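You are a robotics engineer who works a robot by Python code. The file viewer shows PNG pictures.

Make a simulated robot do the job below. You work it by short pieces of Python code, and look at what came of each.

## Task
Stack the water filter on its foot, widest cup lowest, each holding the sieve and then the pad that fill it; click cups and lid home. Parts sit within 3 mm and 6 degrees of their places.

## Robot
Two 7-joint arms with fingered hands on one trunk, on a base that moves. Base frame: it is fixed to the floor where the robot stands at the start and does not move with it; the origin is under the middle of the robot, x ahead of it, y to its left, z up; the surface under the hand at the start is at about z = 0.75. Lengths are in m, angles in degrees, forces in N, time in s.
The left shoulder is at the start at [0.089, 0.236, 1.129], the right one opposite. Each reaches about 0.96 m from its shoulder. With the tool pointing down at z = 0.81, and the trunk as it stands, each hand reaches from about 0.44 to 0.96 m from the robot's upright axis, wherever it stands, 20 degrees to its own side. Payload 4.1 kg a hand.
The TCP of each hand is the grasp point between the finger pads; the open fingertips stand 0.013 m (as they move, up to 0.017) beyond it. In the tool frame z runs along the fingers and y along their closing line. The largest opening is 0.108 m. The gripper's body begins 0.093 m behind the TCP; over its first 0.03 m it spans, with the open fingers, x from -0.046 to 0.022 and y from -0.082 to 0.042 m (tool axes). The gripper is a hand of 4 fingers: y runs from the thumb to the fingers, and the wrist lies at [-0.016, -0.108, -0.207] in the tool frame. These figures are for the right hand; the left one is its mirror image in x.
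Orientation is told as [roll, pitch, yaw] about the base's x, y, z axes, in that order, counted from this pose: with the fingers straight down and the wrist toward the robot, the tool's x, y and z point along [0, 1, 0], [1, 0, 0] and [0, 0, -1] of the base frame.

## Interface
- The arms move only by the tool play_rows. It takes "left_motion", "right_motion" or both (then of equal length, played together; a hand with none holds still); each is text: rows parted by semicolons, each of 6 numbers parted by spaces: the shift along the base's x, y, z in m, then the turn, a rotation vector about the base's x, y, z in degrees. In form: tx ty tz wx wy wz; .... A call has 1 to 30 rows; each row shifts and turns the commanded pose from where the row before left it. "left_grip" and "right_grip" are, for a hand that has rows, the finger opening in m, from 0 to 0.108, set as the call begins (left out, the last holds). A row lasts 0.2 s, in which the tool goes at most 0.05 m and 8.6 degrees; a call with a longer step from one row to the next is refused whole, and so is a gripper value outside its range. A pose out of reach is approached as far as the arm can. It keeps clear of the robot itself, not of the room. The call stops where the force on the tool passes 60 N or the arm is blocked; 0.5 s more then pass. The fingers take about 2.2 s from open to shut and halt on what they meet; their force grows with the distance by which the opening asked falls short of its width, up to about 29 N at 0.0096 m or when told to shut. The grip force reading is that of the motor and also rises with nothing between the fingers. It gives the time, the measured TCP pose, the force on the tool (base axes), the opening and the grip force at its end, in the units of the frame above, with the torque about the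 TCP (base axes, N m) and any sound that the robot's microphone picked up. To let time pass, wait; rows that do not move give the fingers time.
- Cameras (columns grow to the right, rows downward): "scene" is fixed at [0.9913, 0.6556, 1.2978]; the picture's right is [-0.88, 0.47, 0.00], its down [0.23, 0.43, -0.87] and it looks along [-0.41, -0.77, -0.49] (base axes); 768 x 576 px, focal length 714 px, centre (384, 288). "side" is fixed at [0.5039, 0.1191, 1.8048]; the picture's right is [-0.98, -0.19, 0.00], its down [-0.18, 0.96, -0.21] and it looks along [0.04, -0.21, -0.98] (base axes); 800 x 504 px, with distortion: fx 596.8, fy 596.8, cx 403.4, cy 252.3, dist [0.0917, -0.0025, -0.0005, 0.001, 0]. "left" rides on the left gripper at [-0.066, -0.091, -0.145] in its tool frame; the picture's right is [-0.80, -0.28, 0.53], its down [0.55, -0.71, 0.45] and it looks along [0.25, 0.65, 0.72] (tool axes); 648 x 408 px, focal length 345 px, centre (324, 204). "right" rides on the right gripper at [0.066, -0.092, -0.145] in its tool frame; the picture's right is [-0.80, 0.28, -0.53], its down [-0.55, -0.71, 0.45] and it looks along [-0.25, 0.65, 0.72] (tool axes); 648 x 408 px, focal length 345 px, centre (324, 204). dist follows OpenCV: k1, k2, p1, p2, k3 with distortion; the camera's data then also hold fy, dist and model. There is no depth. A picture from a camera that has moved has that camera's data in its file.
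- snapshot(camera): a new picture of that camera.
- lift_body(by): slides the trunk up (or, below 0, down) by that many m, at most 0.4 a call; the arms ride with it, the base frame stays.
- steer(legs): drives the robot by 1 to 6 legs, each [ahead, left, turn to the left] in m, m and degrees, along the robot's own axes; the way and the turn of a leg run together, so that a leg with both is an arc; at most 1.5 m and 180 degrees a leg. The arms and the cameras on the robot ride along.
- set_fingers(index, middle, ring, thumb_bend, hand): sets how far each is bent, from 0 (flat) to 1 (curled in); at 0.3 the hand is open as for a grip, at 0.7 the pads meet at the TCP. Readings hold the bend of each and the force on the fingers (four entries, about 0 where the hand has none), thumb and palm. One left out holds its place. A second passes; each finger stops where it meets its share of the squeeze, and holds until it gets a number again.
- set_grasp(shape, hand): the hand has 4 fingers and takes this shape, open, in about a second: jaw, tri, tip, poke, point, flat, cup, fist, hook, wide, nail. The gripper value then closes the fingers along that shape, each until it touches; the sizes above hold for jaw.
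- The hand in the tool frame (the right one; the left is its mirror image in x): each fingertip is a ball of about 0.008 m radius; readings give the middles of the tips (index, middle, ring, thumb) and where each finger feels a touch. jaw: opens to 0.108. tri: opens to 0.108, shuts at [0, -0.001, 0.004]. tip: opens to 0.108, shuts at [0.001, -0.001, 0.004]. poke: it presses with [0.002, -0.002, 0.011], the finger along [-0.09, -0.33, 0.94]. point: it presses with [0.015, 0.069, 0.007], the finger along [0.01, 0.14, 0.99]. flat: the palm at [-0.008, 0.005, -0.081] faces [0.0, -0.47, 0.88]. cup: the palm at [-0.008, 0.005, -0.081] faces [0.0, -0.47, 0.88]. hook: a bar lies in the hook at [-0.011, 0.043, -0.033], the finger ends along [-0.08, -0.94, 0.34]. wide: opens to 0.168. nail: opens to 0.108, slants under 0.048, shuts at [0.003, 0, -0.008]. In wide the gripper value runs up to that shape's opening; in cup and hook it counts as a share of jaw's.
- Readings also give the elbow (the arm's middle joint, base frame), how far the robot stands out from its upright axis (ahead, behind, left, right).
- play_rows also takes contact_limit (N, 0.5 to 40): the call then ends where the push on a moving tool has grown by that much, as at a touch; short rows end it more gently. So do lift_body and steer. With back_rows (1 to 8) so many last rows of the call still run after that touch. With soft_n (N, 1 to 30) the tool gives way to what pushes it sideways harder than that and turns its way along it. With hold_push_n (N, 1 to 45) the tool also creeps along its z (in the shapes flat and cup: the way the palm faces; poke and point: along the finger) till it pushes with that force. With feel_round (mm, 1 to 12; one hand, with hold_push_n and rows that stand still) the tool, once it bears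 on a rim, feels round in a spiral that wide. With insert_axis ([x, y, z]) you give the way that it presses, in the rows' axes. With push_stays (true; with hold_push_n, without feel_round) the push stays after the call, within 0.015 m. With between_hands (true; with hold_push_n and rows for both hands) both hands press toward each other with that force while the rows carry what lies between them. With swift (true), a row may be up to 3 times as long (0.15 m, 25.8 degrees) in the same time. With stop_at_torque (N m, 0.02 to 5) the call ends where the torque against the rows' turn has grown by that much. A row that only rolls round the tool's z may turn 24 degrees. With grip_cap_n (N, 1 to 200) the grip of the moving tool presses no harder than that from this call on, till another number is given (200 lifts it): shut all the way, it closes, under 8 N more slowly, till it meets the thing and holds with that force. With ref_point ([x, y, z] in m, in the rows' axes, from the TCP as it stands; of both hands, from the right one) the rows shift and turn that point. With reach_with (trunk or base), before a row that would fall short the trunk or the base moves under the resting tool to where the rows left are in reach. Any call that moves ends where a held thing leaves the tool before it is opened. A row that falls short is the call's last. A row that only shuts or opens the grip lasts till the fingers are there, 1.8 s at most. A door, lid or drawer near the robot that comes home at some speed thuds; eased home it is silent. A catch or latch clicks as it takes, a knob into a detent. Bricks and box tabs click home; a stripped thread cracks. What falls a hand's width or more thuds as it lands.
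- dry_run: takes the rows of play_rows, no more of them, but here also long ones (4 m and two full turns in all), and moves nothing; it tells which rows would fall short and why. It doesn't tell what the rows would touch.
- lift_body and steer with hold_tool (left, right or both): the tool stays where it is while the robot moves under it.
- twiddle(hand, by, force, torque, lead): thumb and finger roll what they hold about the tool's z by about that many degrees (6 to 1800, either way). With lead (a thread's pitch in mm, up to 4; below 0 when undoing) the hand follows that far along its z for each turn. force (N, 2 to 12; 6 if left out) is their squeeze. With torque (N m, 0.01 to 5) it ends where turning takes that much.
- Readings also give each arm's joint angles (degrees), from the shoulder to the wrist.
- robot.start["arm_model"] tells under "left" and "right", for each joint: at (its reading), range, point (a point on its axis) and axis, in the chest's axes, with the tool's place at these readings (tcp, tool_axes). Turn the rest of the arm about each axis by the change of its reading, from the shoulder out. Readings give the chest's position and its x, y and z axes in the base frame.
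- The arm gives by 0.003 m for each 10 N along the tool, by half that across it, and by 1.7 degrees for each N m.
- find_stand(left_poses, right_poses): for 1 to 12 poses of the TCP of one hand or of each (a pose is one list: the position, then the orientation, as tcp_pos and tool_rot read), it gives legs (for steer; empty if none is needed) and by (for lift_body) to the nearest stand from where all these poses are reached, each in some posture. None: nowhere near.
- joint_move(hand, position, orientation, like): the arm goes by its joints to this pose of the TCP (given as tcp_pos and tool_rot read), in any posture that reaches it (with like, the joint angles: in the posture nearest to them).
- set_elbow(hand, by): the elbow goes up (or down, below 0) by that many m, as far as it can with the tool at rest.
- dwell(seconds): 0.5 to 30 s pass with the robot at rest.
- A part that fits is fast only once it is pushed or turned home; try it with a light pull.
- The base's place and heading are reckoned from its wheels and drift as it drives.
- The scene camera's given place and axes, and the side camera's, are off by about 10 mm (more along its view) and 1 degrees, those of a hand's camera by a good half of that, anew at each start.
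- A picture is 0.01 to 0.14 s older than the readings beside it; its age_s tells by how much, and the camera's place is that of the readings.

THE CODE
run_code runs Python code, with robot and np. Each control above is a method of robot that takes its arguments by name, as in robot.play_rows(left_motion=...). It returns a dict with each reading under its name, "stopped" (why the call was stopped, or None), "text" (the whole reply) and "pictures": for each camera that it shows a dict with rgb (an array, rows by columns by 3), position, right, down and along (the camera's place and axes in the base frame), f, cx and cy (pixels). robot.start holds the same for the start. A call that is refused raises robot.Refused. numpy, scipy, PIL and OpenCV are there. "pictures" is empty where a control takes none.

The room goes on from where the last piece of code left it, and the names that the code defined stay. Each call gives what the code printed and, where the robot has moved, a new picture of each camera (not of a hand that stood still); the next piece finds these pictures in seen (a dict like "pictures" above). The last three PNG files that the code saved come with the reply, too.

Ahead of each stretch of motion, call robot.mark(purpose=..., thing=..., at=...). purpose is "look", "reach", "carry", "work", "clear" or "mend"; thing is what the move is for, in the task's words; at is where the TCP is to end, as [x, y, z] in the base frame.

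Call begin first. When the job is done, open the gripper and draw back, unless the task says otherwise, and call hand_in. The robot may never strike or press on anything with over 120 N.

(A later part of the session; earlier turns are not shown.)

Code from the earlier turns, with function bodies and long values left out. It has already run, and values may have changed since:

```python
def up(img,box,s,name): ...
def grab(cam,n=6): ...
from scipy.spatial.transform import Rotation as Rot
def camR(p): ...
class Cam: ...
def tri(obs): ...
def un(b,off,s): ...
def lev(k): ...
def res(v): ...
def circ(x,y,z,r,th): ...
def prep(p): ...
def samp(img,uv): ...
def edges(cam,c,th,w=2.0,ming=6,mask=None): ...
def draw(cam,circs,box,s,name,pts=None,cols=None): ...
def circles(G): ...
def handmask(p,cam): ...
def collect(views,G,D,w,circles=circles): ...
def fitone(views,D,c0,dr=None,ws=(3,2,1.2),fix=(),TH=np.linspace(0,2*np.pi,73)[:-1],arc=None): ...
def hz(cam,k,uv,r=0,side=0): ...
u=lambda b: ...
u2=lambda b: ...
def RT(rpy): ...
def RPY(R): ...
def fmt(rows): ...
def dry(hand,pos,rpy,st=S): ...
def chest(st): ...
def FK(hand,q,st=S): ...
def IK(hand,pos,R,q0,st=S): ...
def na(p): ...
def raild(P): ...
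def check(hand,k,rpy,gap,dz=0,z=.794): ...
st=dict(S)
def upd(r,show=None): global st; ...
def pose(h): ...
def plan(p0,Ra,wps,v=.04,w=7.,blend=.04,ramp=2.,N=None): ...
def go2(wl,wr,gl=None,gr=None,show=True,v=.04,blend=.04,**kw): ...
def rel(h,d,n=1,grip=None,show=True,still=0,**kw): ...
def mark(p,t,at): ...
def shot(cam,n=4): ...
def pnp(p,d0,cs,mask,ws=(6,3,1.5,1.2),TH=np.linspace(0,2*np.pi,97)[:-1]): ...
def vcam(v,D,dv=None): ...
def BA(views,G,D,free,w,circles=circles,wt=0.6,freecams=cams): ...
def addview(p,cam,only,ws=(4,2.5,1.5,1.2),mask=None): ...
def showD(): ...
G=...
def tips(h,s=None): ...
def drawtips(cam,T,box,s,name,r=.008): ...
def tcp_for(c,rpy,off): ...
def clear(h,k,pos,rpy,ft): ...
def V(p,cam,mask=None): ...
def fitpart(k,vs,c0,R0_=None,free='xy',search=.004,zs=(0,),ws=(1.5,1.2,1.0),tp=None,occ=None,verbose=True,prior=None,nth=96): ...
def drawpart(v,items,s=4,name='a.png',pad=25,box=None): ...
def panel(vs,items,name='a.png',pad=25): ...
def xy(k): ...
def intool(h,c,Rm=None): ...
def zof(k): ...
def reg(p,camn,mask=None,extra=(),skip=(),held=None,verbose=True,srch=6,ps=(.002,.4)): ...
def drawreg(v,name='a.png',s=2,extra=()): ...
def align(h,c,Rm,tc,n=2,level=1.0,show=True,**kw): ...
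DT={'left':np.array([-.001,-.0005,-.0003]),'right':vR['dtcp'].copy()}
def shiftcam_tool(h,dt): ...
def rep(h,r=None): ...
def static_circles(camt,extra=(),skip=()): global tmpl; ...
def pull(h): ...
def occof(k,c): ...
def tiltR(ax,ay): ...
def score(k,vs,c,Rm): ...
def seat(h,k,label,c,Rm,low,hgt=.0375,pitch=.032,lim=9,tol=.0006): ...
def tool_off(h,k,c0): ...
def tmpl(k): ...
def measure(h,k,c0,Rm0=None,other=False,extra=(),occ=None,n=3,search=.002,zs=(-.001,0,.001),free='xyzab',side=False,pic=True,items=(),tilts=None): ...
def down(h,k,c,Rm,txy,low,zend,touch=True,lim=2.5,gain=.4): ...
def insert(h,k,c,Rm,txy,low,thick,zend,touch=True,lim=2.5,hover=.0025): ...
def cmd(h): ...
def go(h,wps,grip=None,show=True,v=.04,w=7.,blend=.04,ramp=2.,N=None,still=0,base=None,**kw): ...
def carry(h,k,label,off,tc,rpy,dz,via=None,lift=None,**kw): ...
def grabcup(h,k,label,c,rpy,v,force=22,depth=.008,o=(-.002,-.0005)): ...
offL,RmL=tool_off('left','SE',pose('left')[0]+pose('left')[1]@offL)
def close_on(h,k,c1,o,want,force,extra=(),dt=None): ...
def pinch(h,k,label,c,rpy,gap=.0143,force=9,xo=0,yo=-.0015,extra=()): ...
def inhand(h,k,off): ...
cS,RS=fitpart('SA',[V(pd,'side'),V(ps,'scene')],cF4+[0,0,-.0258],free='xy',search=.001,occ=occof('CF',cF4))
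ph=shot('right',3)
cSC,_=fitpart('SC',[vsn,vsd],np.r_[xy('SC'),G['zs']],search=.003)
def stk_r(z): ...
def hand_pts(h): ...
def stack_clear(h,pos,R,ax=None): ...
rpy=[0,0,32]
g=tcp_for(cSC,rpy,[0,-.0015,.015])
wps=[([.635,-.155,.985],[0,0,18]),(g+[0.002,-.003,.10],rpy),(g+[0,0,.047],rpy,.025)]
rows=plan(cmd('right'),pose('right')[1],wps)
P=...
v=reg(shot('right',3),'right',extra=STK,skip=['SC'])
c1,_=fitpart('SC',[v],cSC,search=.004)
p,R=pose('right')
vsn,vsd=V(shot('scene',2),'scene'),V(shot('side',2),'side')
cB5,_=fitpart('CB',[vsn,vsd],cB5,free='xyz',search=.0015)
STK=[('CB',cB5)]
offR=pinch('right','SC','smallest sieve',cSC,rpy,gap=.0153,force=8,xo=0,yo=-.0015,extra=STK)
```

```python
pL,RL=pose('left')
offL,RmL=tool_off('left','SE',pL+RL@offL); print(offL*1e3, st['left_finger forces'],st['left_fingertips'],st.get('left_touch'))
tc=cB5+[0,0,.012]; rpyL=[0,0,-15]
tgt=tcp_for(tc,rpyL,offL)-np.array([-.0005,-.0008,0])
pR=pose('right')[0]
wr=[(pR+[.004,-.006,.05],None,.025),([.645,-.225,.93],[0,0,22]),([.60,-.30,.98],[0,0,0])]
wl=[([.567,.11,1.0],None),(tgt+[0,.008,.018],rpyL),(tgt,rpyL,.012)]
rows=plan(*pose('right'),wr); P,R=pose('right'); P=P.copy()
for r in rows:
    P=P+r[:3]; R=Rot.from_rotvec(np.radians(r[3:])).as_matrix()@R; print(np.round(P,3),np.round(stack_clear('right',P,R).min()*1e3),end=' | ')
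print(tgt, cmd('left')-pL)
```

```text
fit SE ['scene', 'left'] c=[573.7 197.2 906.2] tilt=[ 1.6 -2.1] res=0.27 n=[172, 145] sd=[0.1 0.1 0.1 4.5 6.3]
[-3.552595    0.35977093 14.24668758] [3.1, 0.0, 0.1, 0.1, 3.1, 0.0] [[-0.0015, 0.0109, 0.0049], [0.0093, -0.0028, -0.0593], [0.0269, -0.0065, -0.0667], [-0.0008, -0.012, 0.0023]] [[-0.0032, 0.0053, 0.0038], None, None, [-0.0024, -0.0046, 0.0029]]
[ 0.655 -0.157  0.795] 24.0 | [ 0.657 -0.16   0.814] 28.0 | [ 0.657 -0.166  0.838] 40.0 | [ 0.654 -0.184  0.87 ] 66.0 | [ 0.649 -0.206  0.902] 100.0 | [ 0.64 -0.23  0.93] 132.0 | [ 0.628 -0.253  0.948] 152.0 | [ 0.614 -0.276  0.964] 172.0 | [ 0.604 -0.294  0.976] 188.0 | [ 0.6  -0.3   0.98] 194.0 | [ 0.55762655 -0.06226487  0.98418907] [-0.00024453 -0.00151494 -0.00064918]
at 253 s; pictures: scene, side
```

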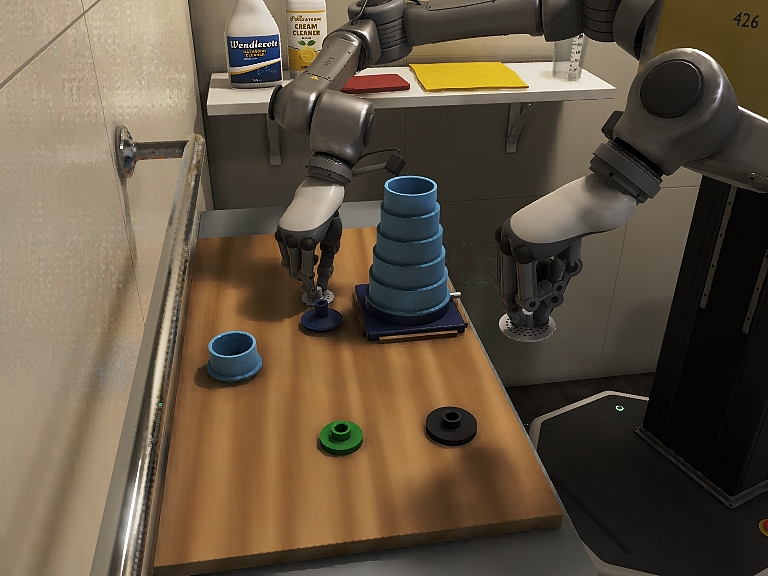

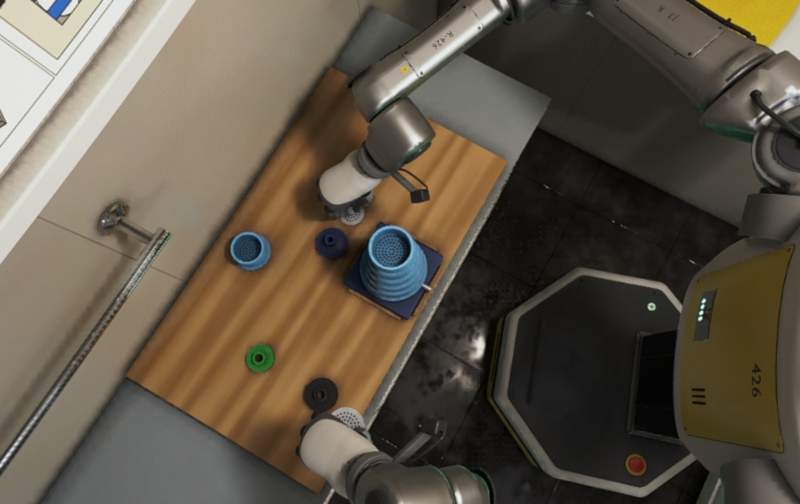

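```python
dL=pL-cmd('left')
wl2=[(np.array(w[0])+dL,)+tuple(w[1:]) for w in wl]
mark('carry','fifth sieve',tgt-[0,0,.033])
go2(wl2,wr,v=.035,blend=.03)
c,Rm,vs=measure('left','SE',tc,search=.004,items=[('CB',cB5,None)],extra=STK)
print((c-cB5)*1e3, st['left_finger forces'],st['right_finger forces'])
o,p_=inhand('right','SC',offR)
```

```text
t=256.0 left pos=[0.558, -0.0627, 0.9866] rot=[0.1, 0.0, -15.1] F=[-0.2, -0.2, 0.1] M=[0.03, 0.0, -0.01] gap=0.0058 gf=4.0 ff=[3.3, 0.0, 0.0, 0.0, 3.4, 0.1] stop=None 
t=256.0 right pos=[0.5979, -0.301, 0.9787] rot=[-0.1, -0.1, -0.4] F=[0.7, 0.2, 0.8] M=[0.01, 0.01, -0.02] gap=0.0079 gf=8.4 ff=[6.8, 0.0, 0.0, 0.0, 6.8, 0.0] stop=None 
reg left [ 1.3 -0.3 -0.4] [-0.01  0.1   0.11] res 0.19 133 / 171 tcp shift [-0.7 -1.  -0.2]
fit SE ['scene', 'left'] c=[556.9 -67.3 971.4] tilt=[-0.2 -0.3] res=0.23 n=[210, 156] sd=[0.1 0.1 0.1 4.3 4. ]
[ 0.3811557  -0.74397305 13.43920309] [3.3, 0.0, 0.0, 0.0, 3.4, 0.1] [6.8, 0.0, 0.0, 0.0, 6.8, 0.0]
  in hand SC [ 0.1 -0.2 16.8] [1.3 0.8] [6.8, 0.0, 0.0, 0.0, 6.8, 0.0]
at 256 s; pictures: scene, right, left, side, a.png
```

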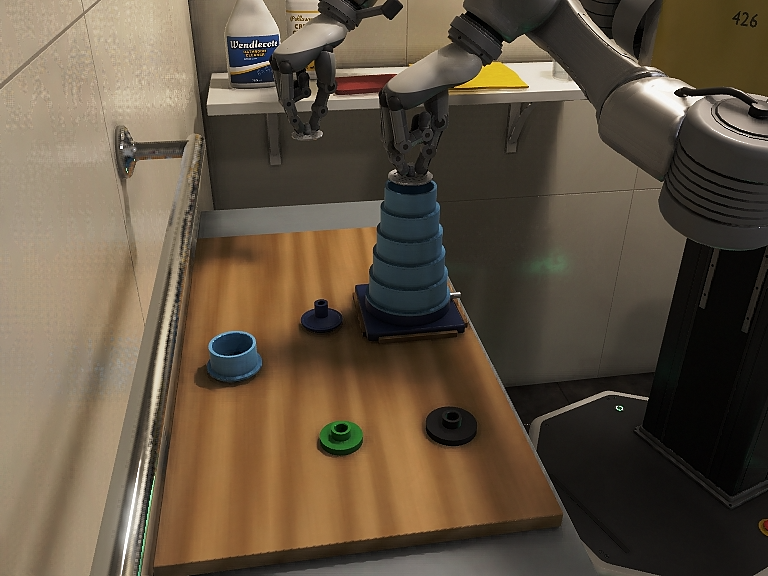

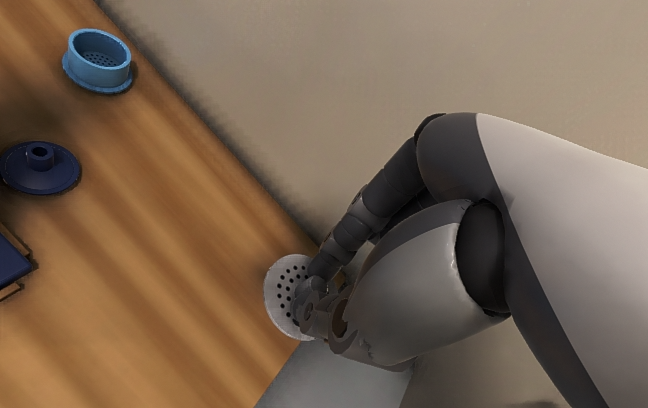

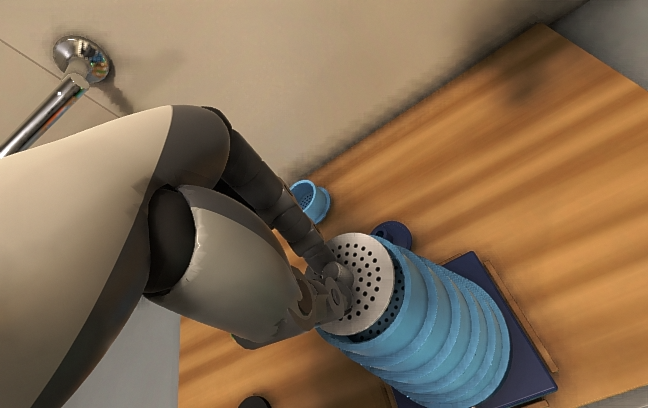

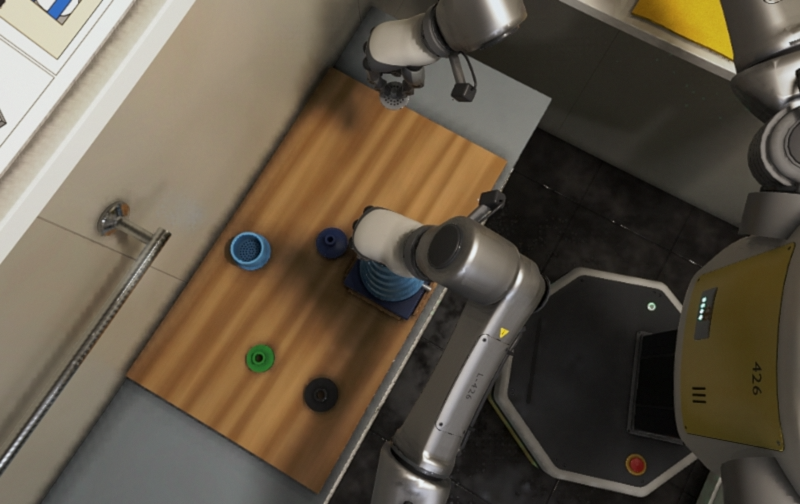

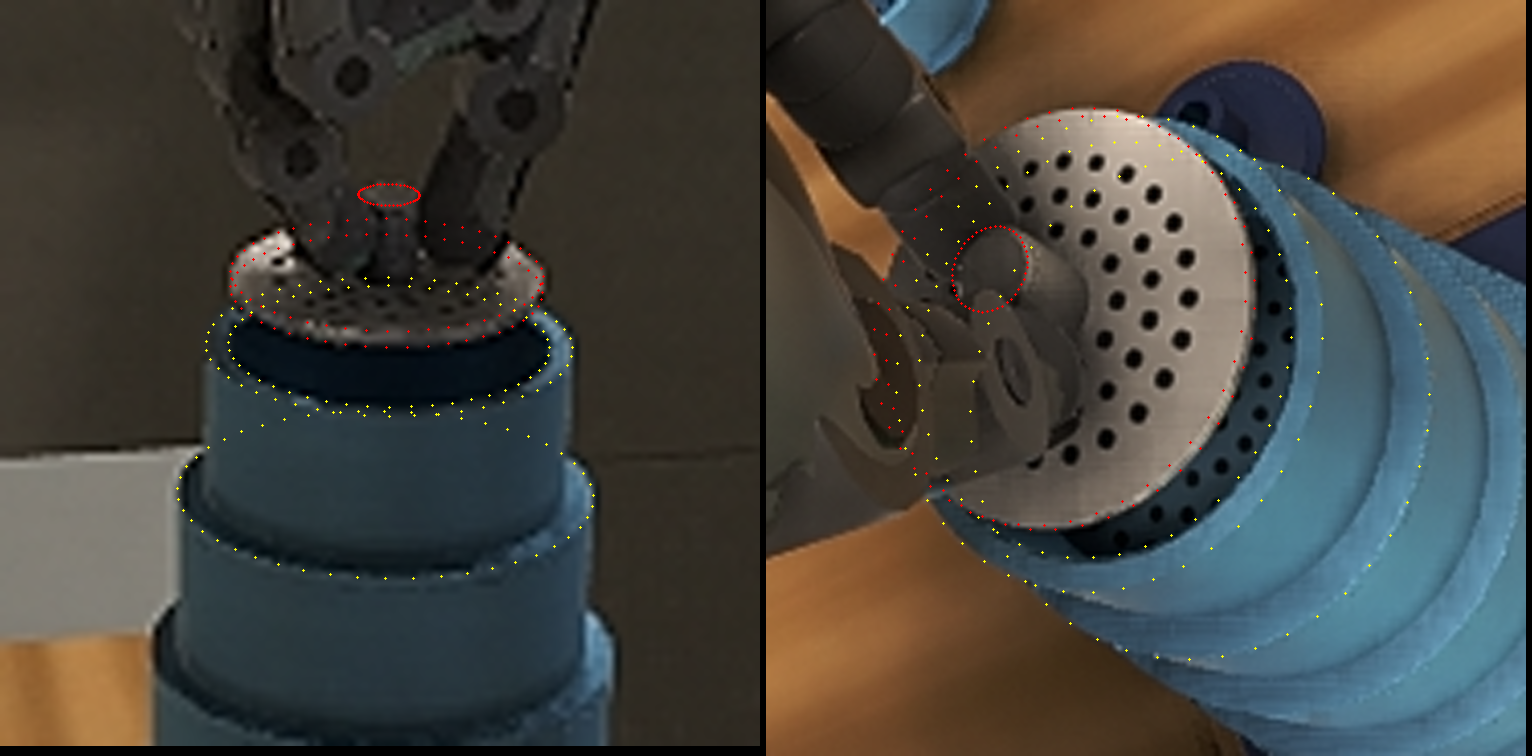

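```python
_measure=measure
def measure(h,k,c0,Rm0=None,extra=None,**kw):
    return _measure(h,k,c0,Rm0,extra=(STK if extra is None else extra),**kw)
txy=cB5[:2].copy()
c,Rm,ok=insert('left','SE',c,Rm,txy,STK[-1],.003,cB5[2]-.0258+.0045,touch=False,lim=2.5)
print(ok,st['left_finger forces'])
```

```text
t=256.9 left pos=[0.5572, -0.0622, 0.9758] rot=[0.1, 0.1, -15.1] F=[-0.3, -0.3, 0.0] M=[0.01, 0.0, 0.0] gap=0.0058 gf=3.9 ff=[3.2, 0.0, 0.1, 0.0, 3.4, 0.1] stop=None 
reg left [ 0.9  0.2 -0.3] [0.   0.11 0.08] res 0.13 130 / 139 tcp shift [-0.7 -0.3 -0.2]
fit SE ['scene', 'left'] c=[555.9 -67.  962.6] tilt=[-0.5 -0.9] res=0.20 n=[183, 136] sd=[0.1 0.1 0.1 4.  4.2]
  err [-0.7 -0.3] above 1.6
t=257.9 left pos=[0.5579, -0.0611, 0.9731] rot=[0.1, 0.0, -15.0] F=[-0.1, -0.7, 0.5] M=[0.03, 0.0, 0.01] gap=0.0069 gf=3.6 ff=[2.9, 0.0, 0.1, 0.1, 3.0, 0.0] stop=None 
reg left [ 2.4  1.1 -1.5] [0.01 0.04 0.08] res 0.16 133 / 149 tcp shift [-2.8 -1.  -0.7]
fit SE ['scene', 'left'] c=[556.1 -66.6 959.1] tilt=[-2.7 -0.7] res=0.21 n=[151, 137] sd=[0.1 0.1 0.1 4.8 4.6]
  in mouth: err [-0.4  0. ] above -1.8
False [2.9, 0.0, 0.1, 0.1, 3.0, 0.0]
at 258 s; pictures: scene, left, side, a.png
```

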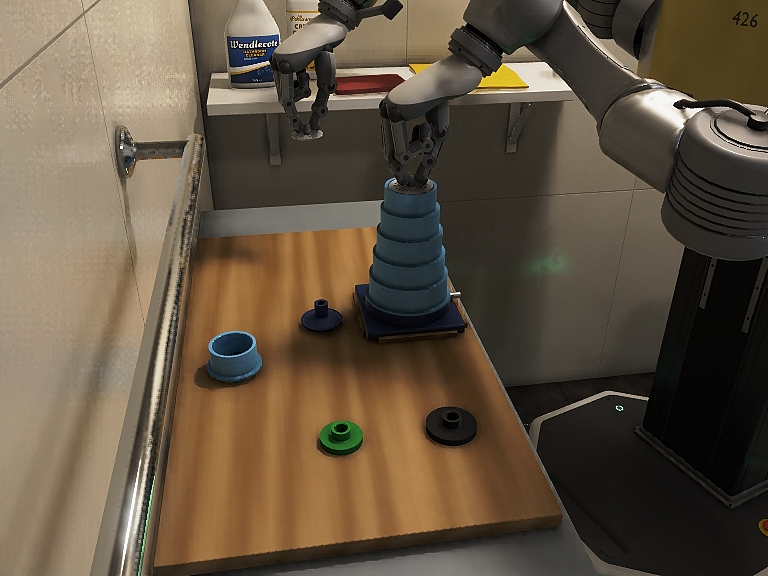

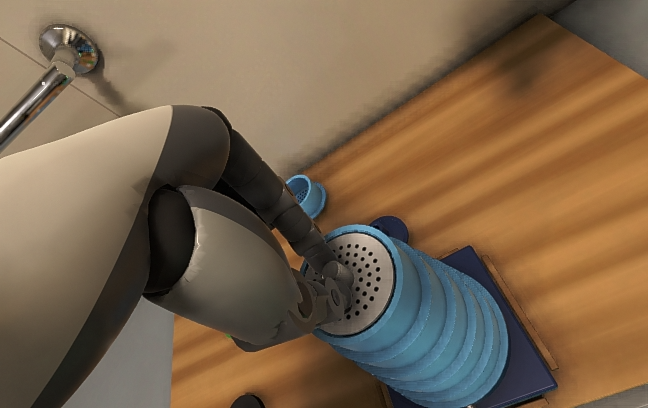

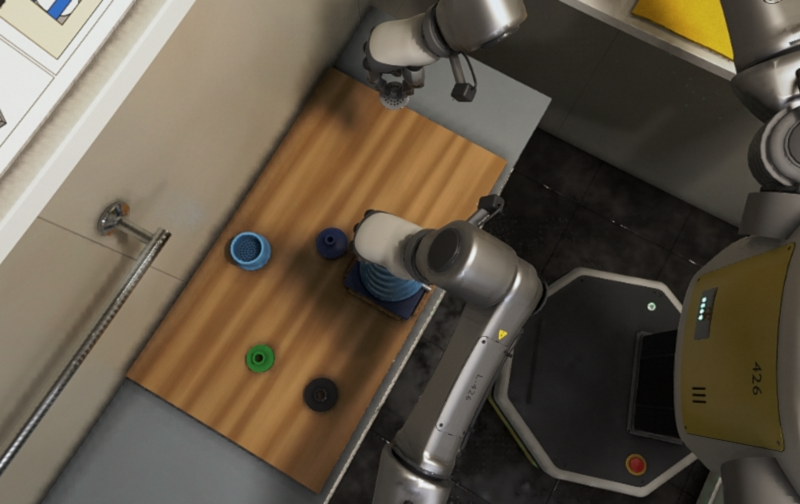

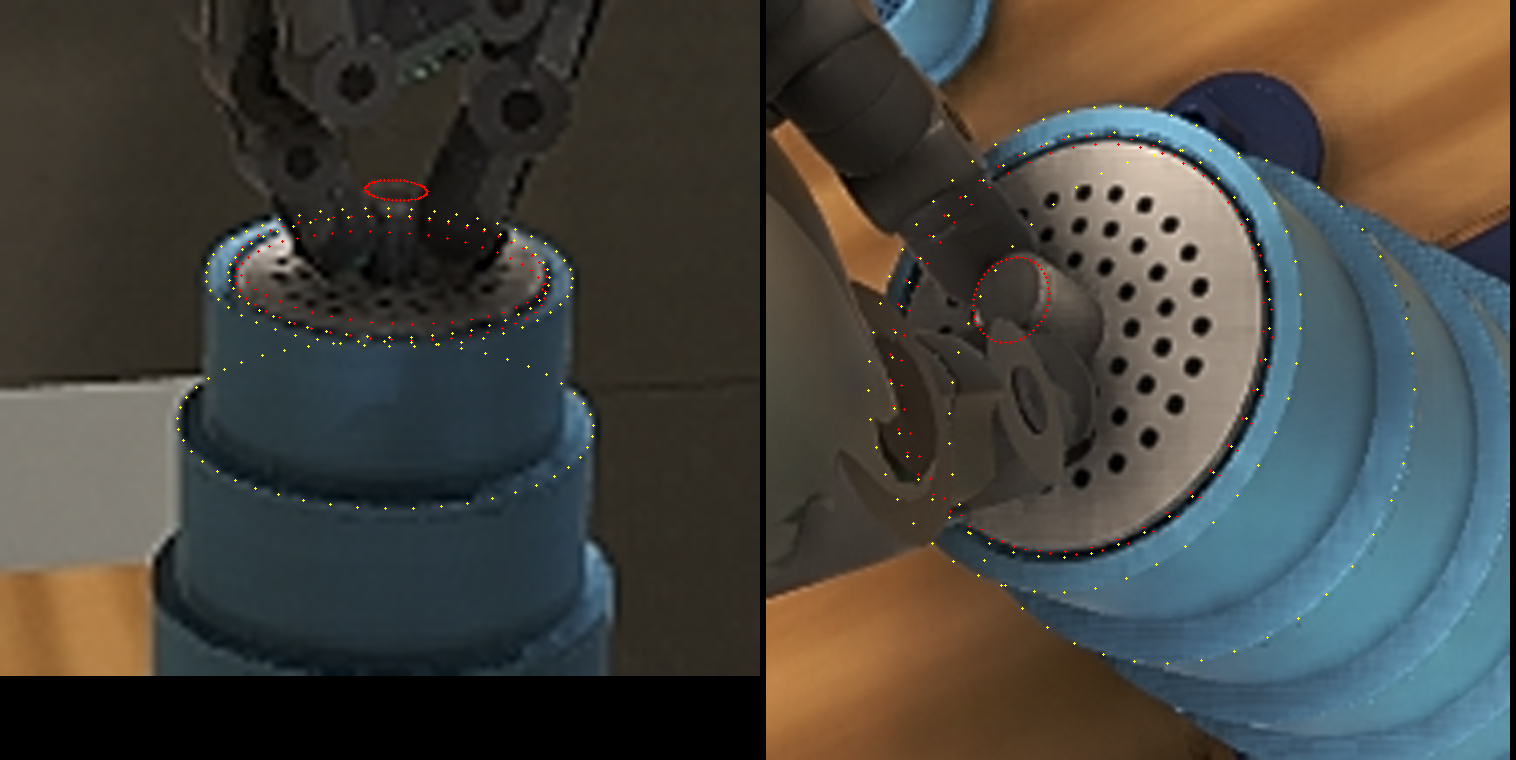

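```python
o,p_=inhand('left','SE',offL)
c,Rm=down('left','SE',c,Rm,txy,STK[-1],cB5[2]-.0258+.0045,touch=False,lim=2.5,gain=.4)
o,p_=inhand('left','SE',offL)
```

```text
in hand SE [-4.2  1.8 13.9] [1.1 0.1] [2.9, 0.0, 0.1, 0.1, 3.0, 0.0]
t=259.4 left pos=[0.5568, -0.0612, 0.9495] rot=[0.1, 0.0, -15.1] F=[-0.5, 0.2, -0.1] M=[-0.01, 0.04, 0.0] gap=0.0073 gf=3.4 ff=[3.1, 0.1, 0.1, 0.1, 3.0, 0.0] stop=None 
reg left [ 1.6  0.  -0.5] [0.02 0.1  0.03] res 0.14 114 / 155 tcp shift [-1.  -0.9 -0.4]
fit SE ['scene', 'left'] c=[555.6 -66.  936.4] tilt=[ 2.4 -0.7] res=0.14 n=[95, 101] sd=[0.1 0.1 0.1 5.7 4.9]
  err [ -1.    0.6 -21.5] to go -0.2 [[-0.0004, 0.0122, 0.0035], [0.0093, -0.0028, -0.0593], [0.0269, -0.0065, -0.0667], [-0.0012, -0.0113, 0.0028]] [[-0.0031, 0.0074, 0.0039], None, None, [-0.0018, -0.0043, 0.003]]
  in hand SE [-3.3  1.6 13.7] [ 1.4 -1.1] [3.1, 0.1, 0.1, 0.1, 3.0, 0.0]
at 259 s; pictures: scene, left, side, a.png
```

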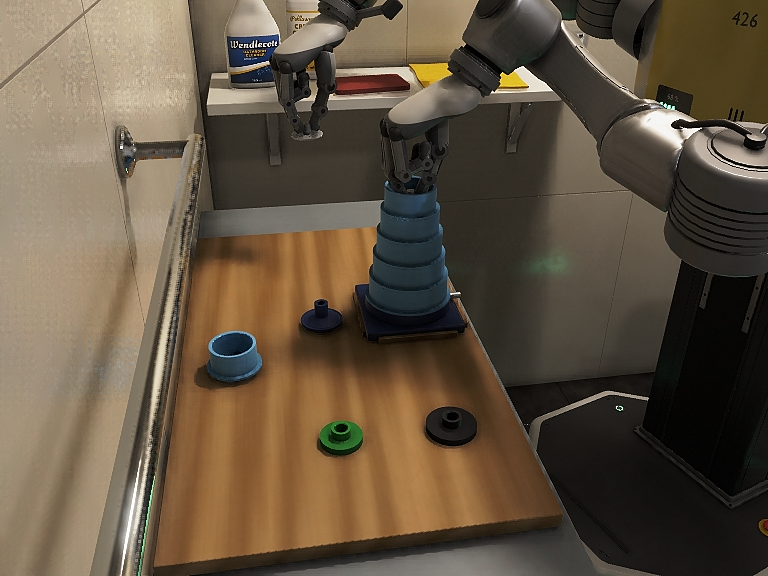

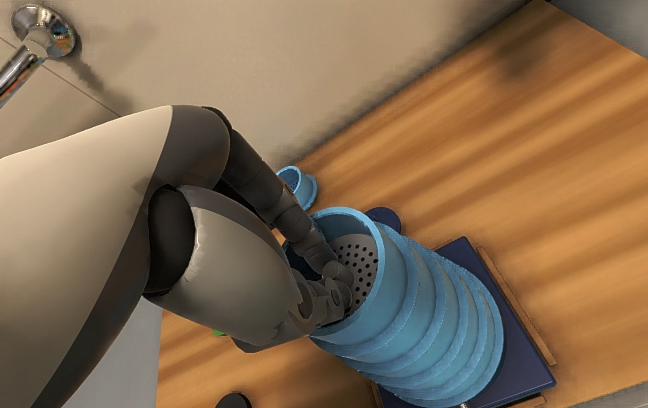

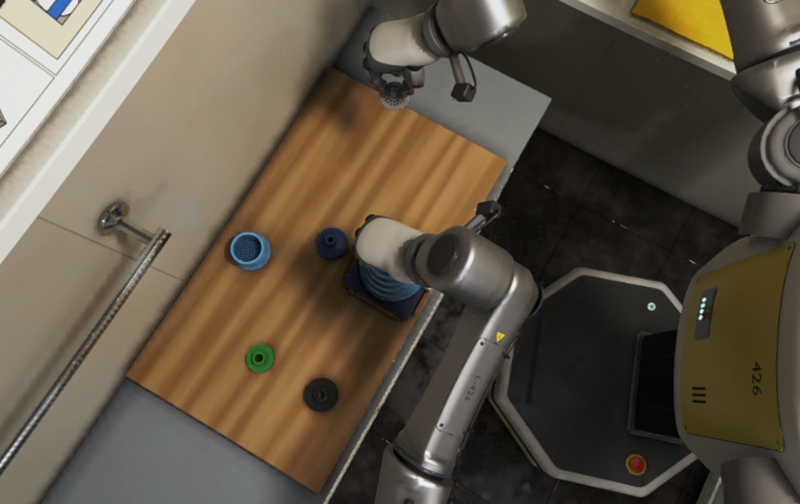

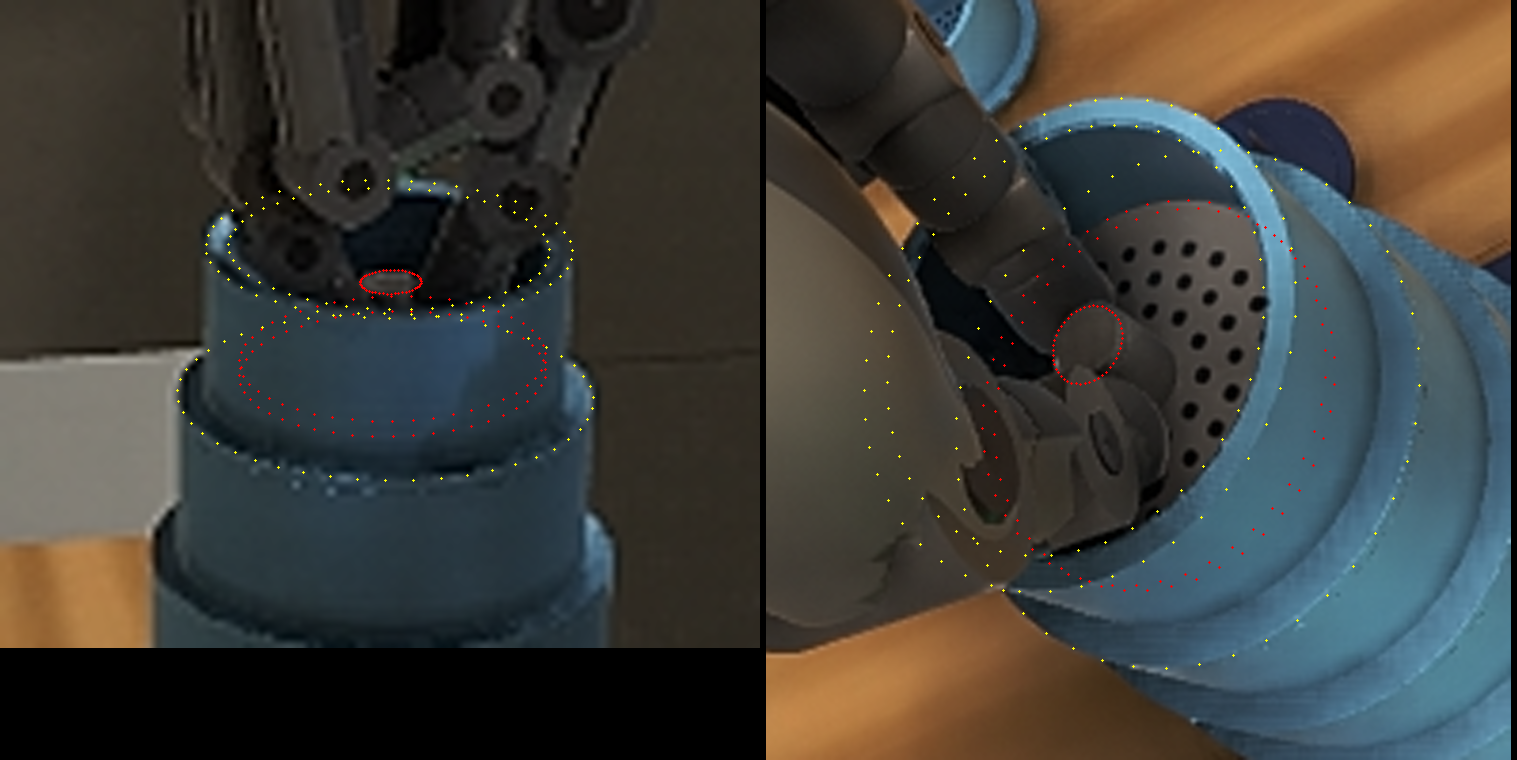

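```python
p,R=pose('left')
mark('clear','fifth sieve',p+[0,0,.045])
rel('left',[0,0,0],n=1,still=1,grip=.016)
print(st['left_fingertips'],st['left_finger forces'],st.get('left_touch'))
assert max(st['left_finger forces'])<1.5
go('left',[(cmd('left')+[0,0,.045],None,.02)])
ph=shot('left',3); vl=reg(ph,'left',extra=STK); vsn=V(shot('scene',2),'scene')
cB5,_=fitpart('CB',[vsn,vl],cB5,free='xyz',search=.002); STK=[('CB',cB5)]
cS,RS=fitpart('SE',[vsn,vl],cB5-[0,0,.0258],free='xyzab',search=.001,occ=occof('CB',cB5))
panel([vsn,vl],[('SE',cS,RS),('CB',cB5,None)])
print((cS-cB5)*1e3)
cK,_=fitpart('black',[vsn,V(shot('side',2),'side')],np.r_[xy('black'),G['zp']],search=.004)
```

```text
t=261.1 left pos=[0.5575, -0.061, 0.9493] rot=[0.1, 0.0, -15.1] F=[-1.3, -0.2, 1.1] M=[-0.03, 0.03, -0.03] gap=0.0181 gf=0.8 ff=[5.1, 0.1, 0.0, 0.0, 3.8, 0.0] stop=None {'left_mean force': [-0.38, 0.15, 0.52]}
[[-0.0013, 0.0132, 0.0031], [0.0093, -0.0028, -0.0593], [0.0269, -0.0065, -0.0667], [0.0007, -0.0134, 0.0018]] [5.1, 0.1, 0.0, 0.0, 3.8, 0.0] [[-0.0007, 0.0294, -0.0085], None, None, [0.0012, -0.0262, -0.0064]]
Traceback (most recent call last):
  File "code92", line 5, in <module>
    assert max(st['left_finger forces'])<1.5
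           ^^^^^^^^^^^^^^^^^^^^^^^^^^^^^^^^^
AssertionError
at 261 s; pictures: scene, left, side
```

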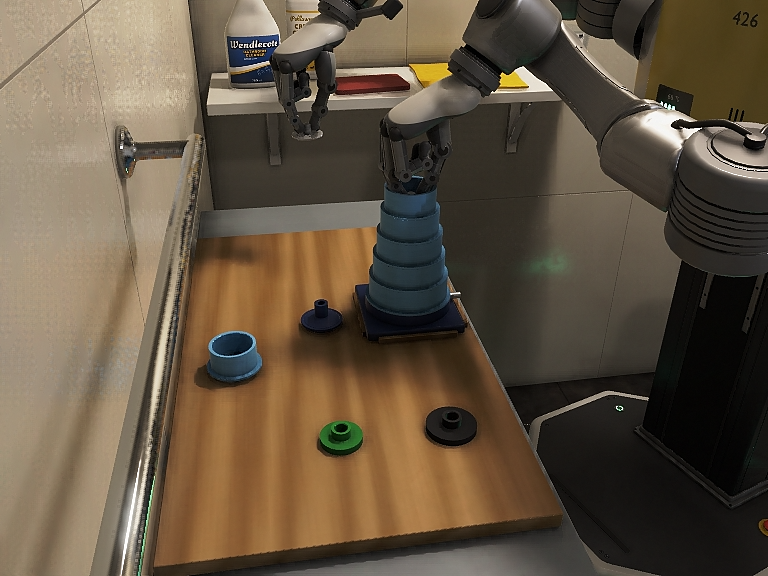

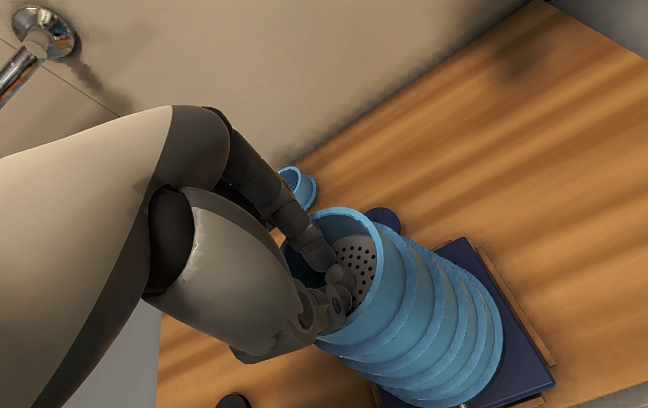

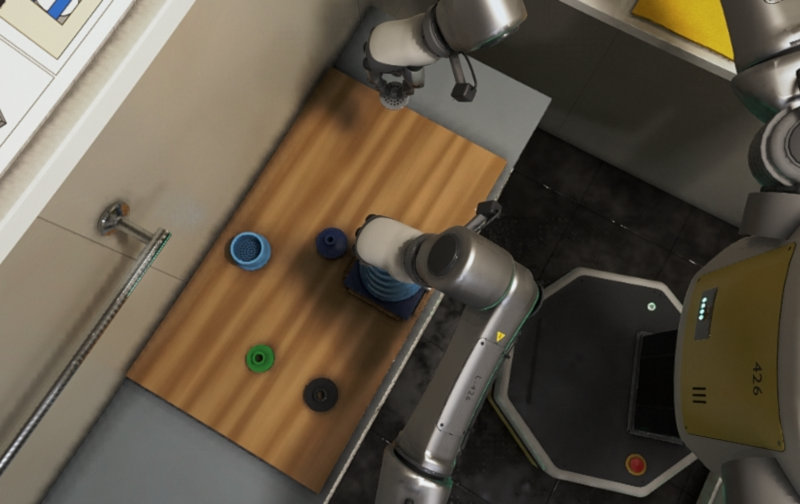

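```python
c2,Rm2,vs=measure('left','SE',cB5-[0,0,.0245],search=.001,zs=(-.002,-.001,0,.001,.002,.003),occ=occof('CB',cB5),items=[('CB',cB5,None)])
print((c2-cB5)*1e3)
```

```text
reg left [ 1.4  0.2 -0.2] [0.02 0.02 0.02] res 0.16 113 / 155 tcp shift [-0.9 -0.8 -0.7]
fit SE ['scene', 'left'] c=[555.5 -67.3 932.3] tilt=[1.2 3.1] res=0.20 n=[50, 90] sd=[0.1 0.1 0.1 6.5 5.9]
[ -1.09881513  -0.70788219 -25.69080734]
at 261 s; pictures: a.png
```

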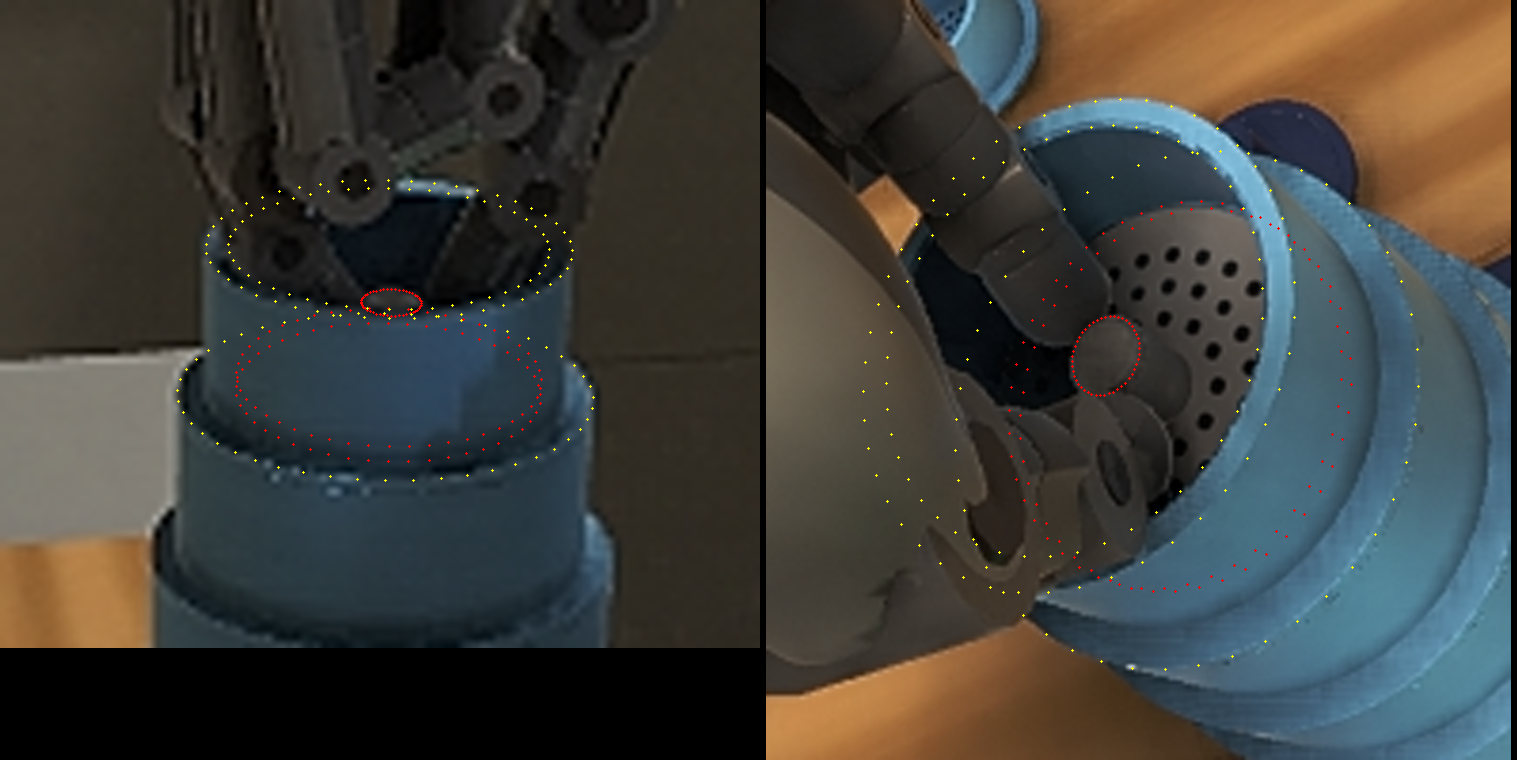

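```python
upd(robot.play_rows(left_motion=fmt([[0,0,z,0,0,0] for z in(.0005,.002,.005,.011,.015,.012)]),left_grip=.0125),'left')
ph=shot('left',3); vl=reg(ph,'left',extra=STK); vsn=V(shot('scene',2),'scene')
cB5,_=fitpart('CB',[vsn,vl],cB5,free='xyz',search=.002); STK=[('CB',cB5)]
cS,RS=fitpart('SE',[vsn,vl],cB5-[0,0,.0258],free='xyzab',search=.001,occ=occof('CB',cB5))
panel([vsn,vl],[('SE',cS,RS),('CB',cB5,None)])
print((cS-cB5)*1e3)
cK,_=fitpart('black',[vsn,V(shot('side',2),'side')],np.r_[xy('black'),G['zp']],search=.004)
```

```text
t=263.3 left pos=[0.5571, -0.0618, 0.9946] rot=[0.1, 0.0, -15.0] F=[-0.3, 0.7, -0.4] M=[0.01, -0.03, -0.01] gap=0.0146 gf=0.0 ff=[0.0, 0.1, 0.1, 0.0, 0.1, 0.1] stop=stopped in row 6 (left hand): the held thing left the tool; the commanded p 
reg left [ 1.1 -0.6 -0.8] [ 0.    0.15 -0.01] res 0.21 225 / 324 tcp shift [-0.5 -0.9  0.5]
fit CB ['scene', 'left'] c=[556.5 -66.6 957.9] tilt=[0. 0.] res=0.14 n=[247, 177] sd=[0.  0.  0.1]
fit SE ['scene', 'left'] c=[556.2 -67.  932.4] tilt=[ 0.8 -0.7] res=0.13 n=[57, 109] sd=[0.1 0.1 0.1 6.2 5. ]
[ -0.37646634  -0.467372   -25.53987134]
fit black ['scene', 'side'] c=[634.5 165.  777.7] tilt=[0. 0.] res=0.21 n=[311, 309] sd=[0.1 0.1]
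at 263 s; pictures: scene, left, side, a.png
```

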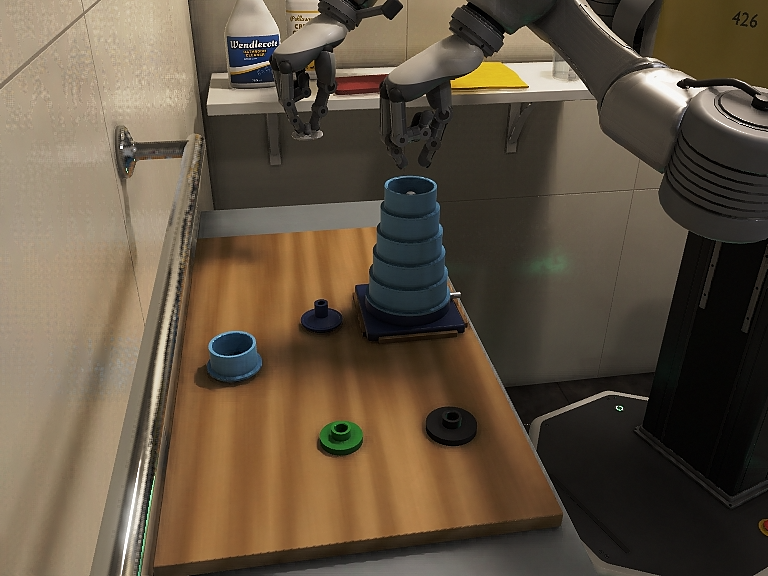

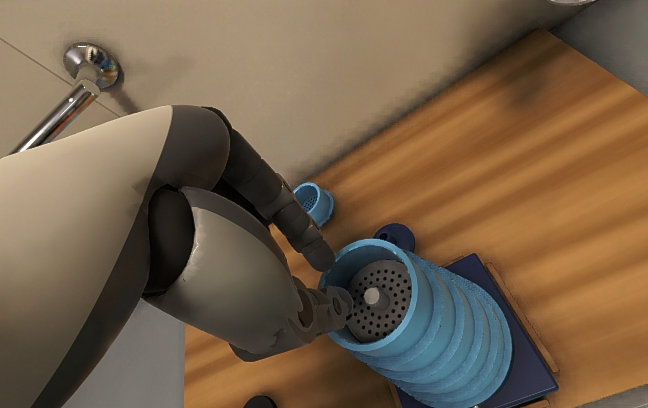

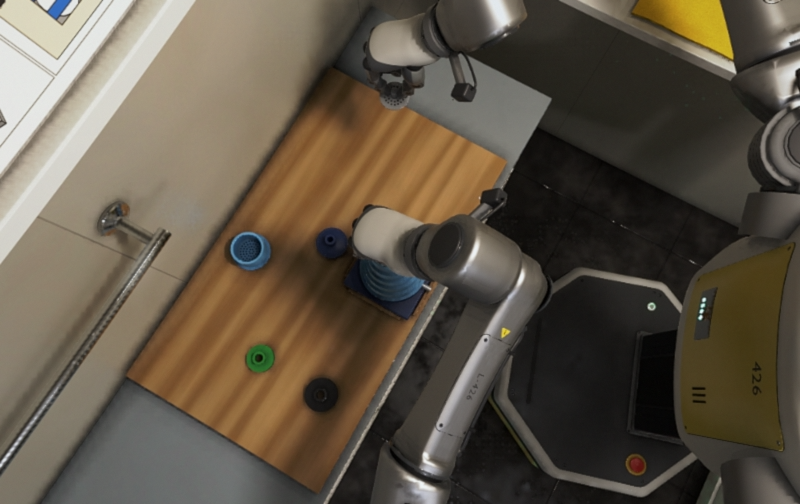

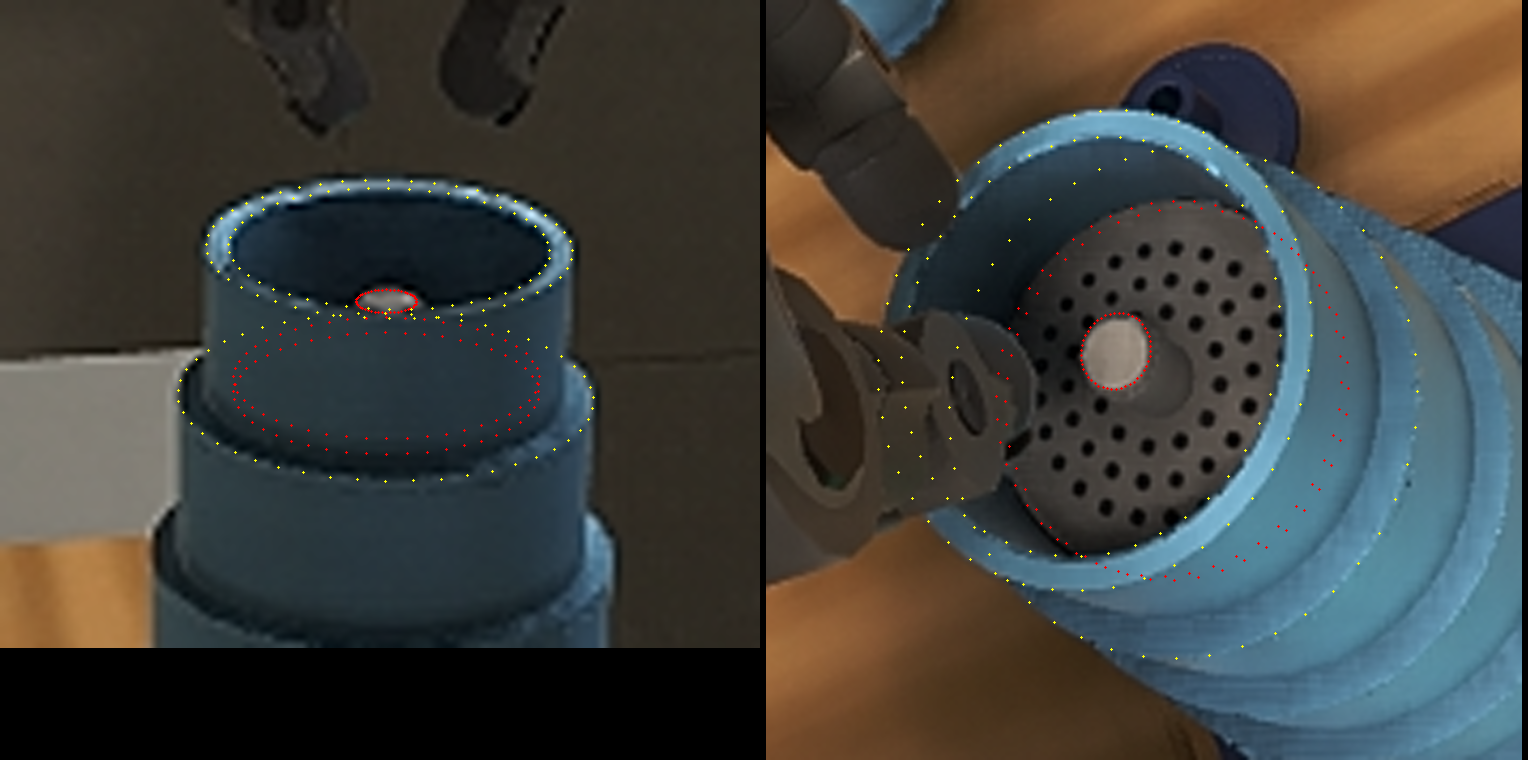

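```python
rpy=[0,0,-15]
g=tcp_for(cK,rpy,[-.0005,-.0015,.0143])
mark('reach','black pad',g)
go('left',[([.585,.04,.99],None),(g+[0,-.005,.10],rpy),(g+[0,0,.045],rpy,.025)],grip=.034,blend=.05)
v=reg(shot('left',3),'left',extra=STK,skip=['black']); c1,_=fitpart('black',[v],cK,search=.004)
if 'dtcp' not in v: v['dtcp']=np.r_[(cK-c1)[:2],0]; c1=cK
p,R=pose('left'); print(R.T@(c1-p-v['dtcp'])*1e3, st['left_fingertips'],v['dtcp'])
vsn,vsd=V(shot('scene',2),'scene'),V(shot('side',2),'side')
cB5,_=fitpart('CB',[vsn,vsd],cB5,free='xyz',search=.0015); STK=[('CB',cB5)]
cS,RS=fitpart('SE',[vsn,vsd],cS,free='xyz',search=.001,occ=occof('CB',cB5)); print((cS-cB5)*1e3)
panel([vsn,vsd],[('SE',cS,RS),('CB',cB5,None)])
```

```text
t=266.2 left pos=[0.6371, 0.1653, 0.8378] rot=[0.1, 0.0, -15.1] F=[0.2, -0.1, 0.4] M=[0.0, 0.04, 0.02] gap=0.0352 gf=0.1 ff=[0.0, 0.1, 0.0, 0.1, 0.0, 0.1] stop=None 
reg left [ 1.1  0.4 -0.5] [ 0.15  0.05 -0.01] res 0.12 120 / 127 tcp shift [-1.3 -0.1 -0.5]
fit black ['left'] c=[634.7 165.1 777.7] tilt=[0. 0.] res=0.22 n=[254] sd=[0. 0.]
[-0.51836635 -1.02845072 59.66908657] [[0.0009, 0.0239, 0.0042], [0.0093, -0.0046, -0.0517], [0.0262, -0.0082, -0.0601], [0.0027, -0.0262, 0.0029]] [-0.0012877  -0.00010845 -0.0004655 ]
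fit CB ['scene', 'side'] c=[556.5 -66.5 957.9] tilt=[0. 0.] res=0.13 n=[245, 236] sd=[0.1 0.1 0.1]
fit SE ['scene', 'side'] c=[556.  -67.1 932.3] tilt=[0. 0.] res=0.14 n=[59, 132] sd=[0.1 0.2 0.2]
[ -0.59154985  -0.56249103 -25.62461546]
at 266 s; pictures: scene, left, side, a.png
```

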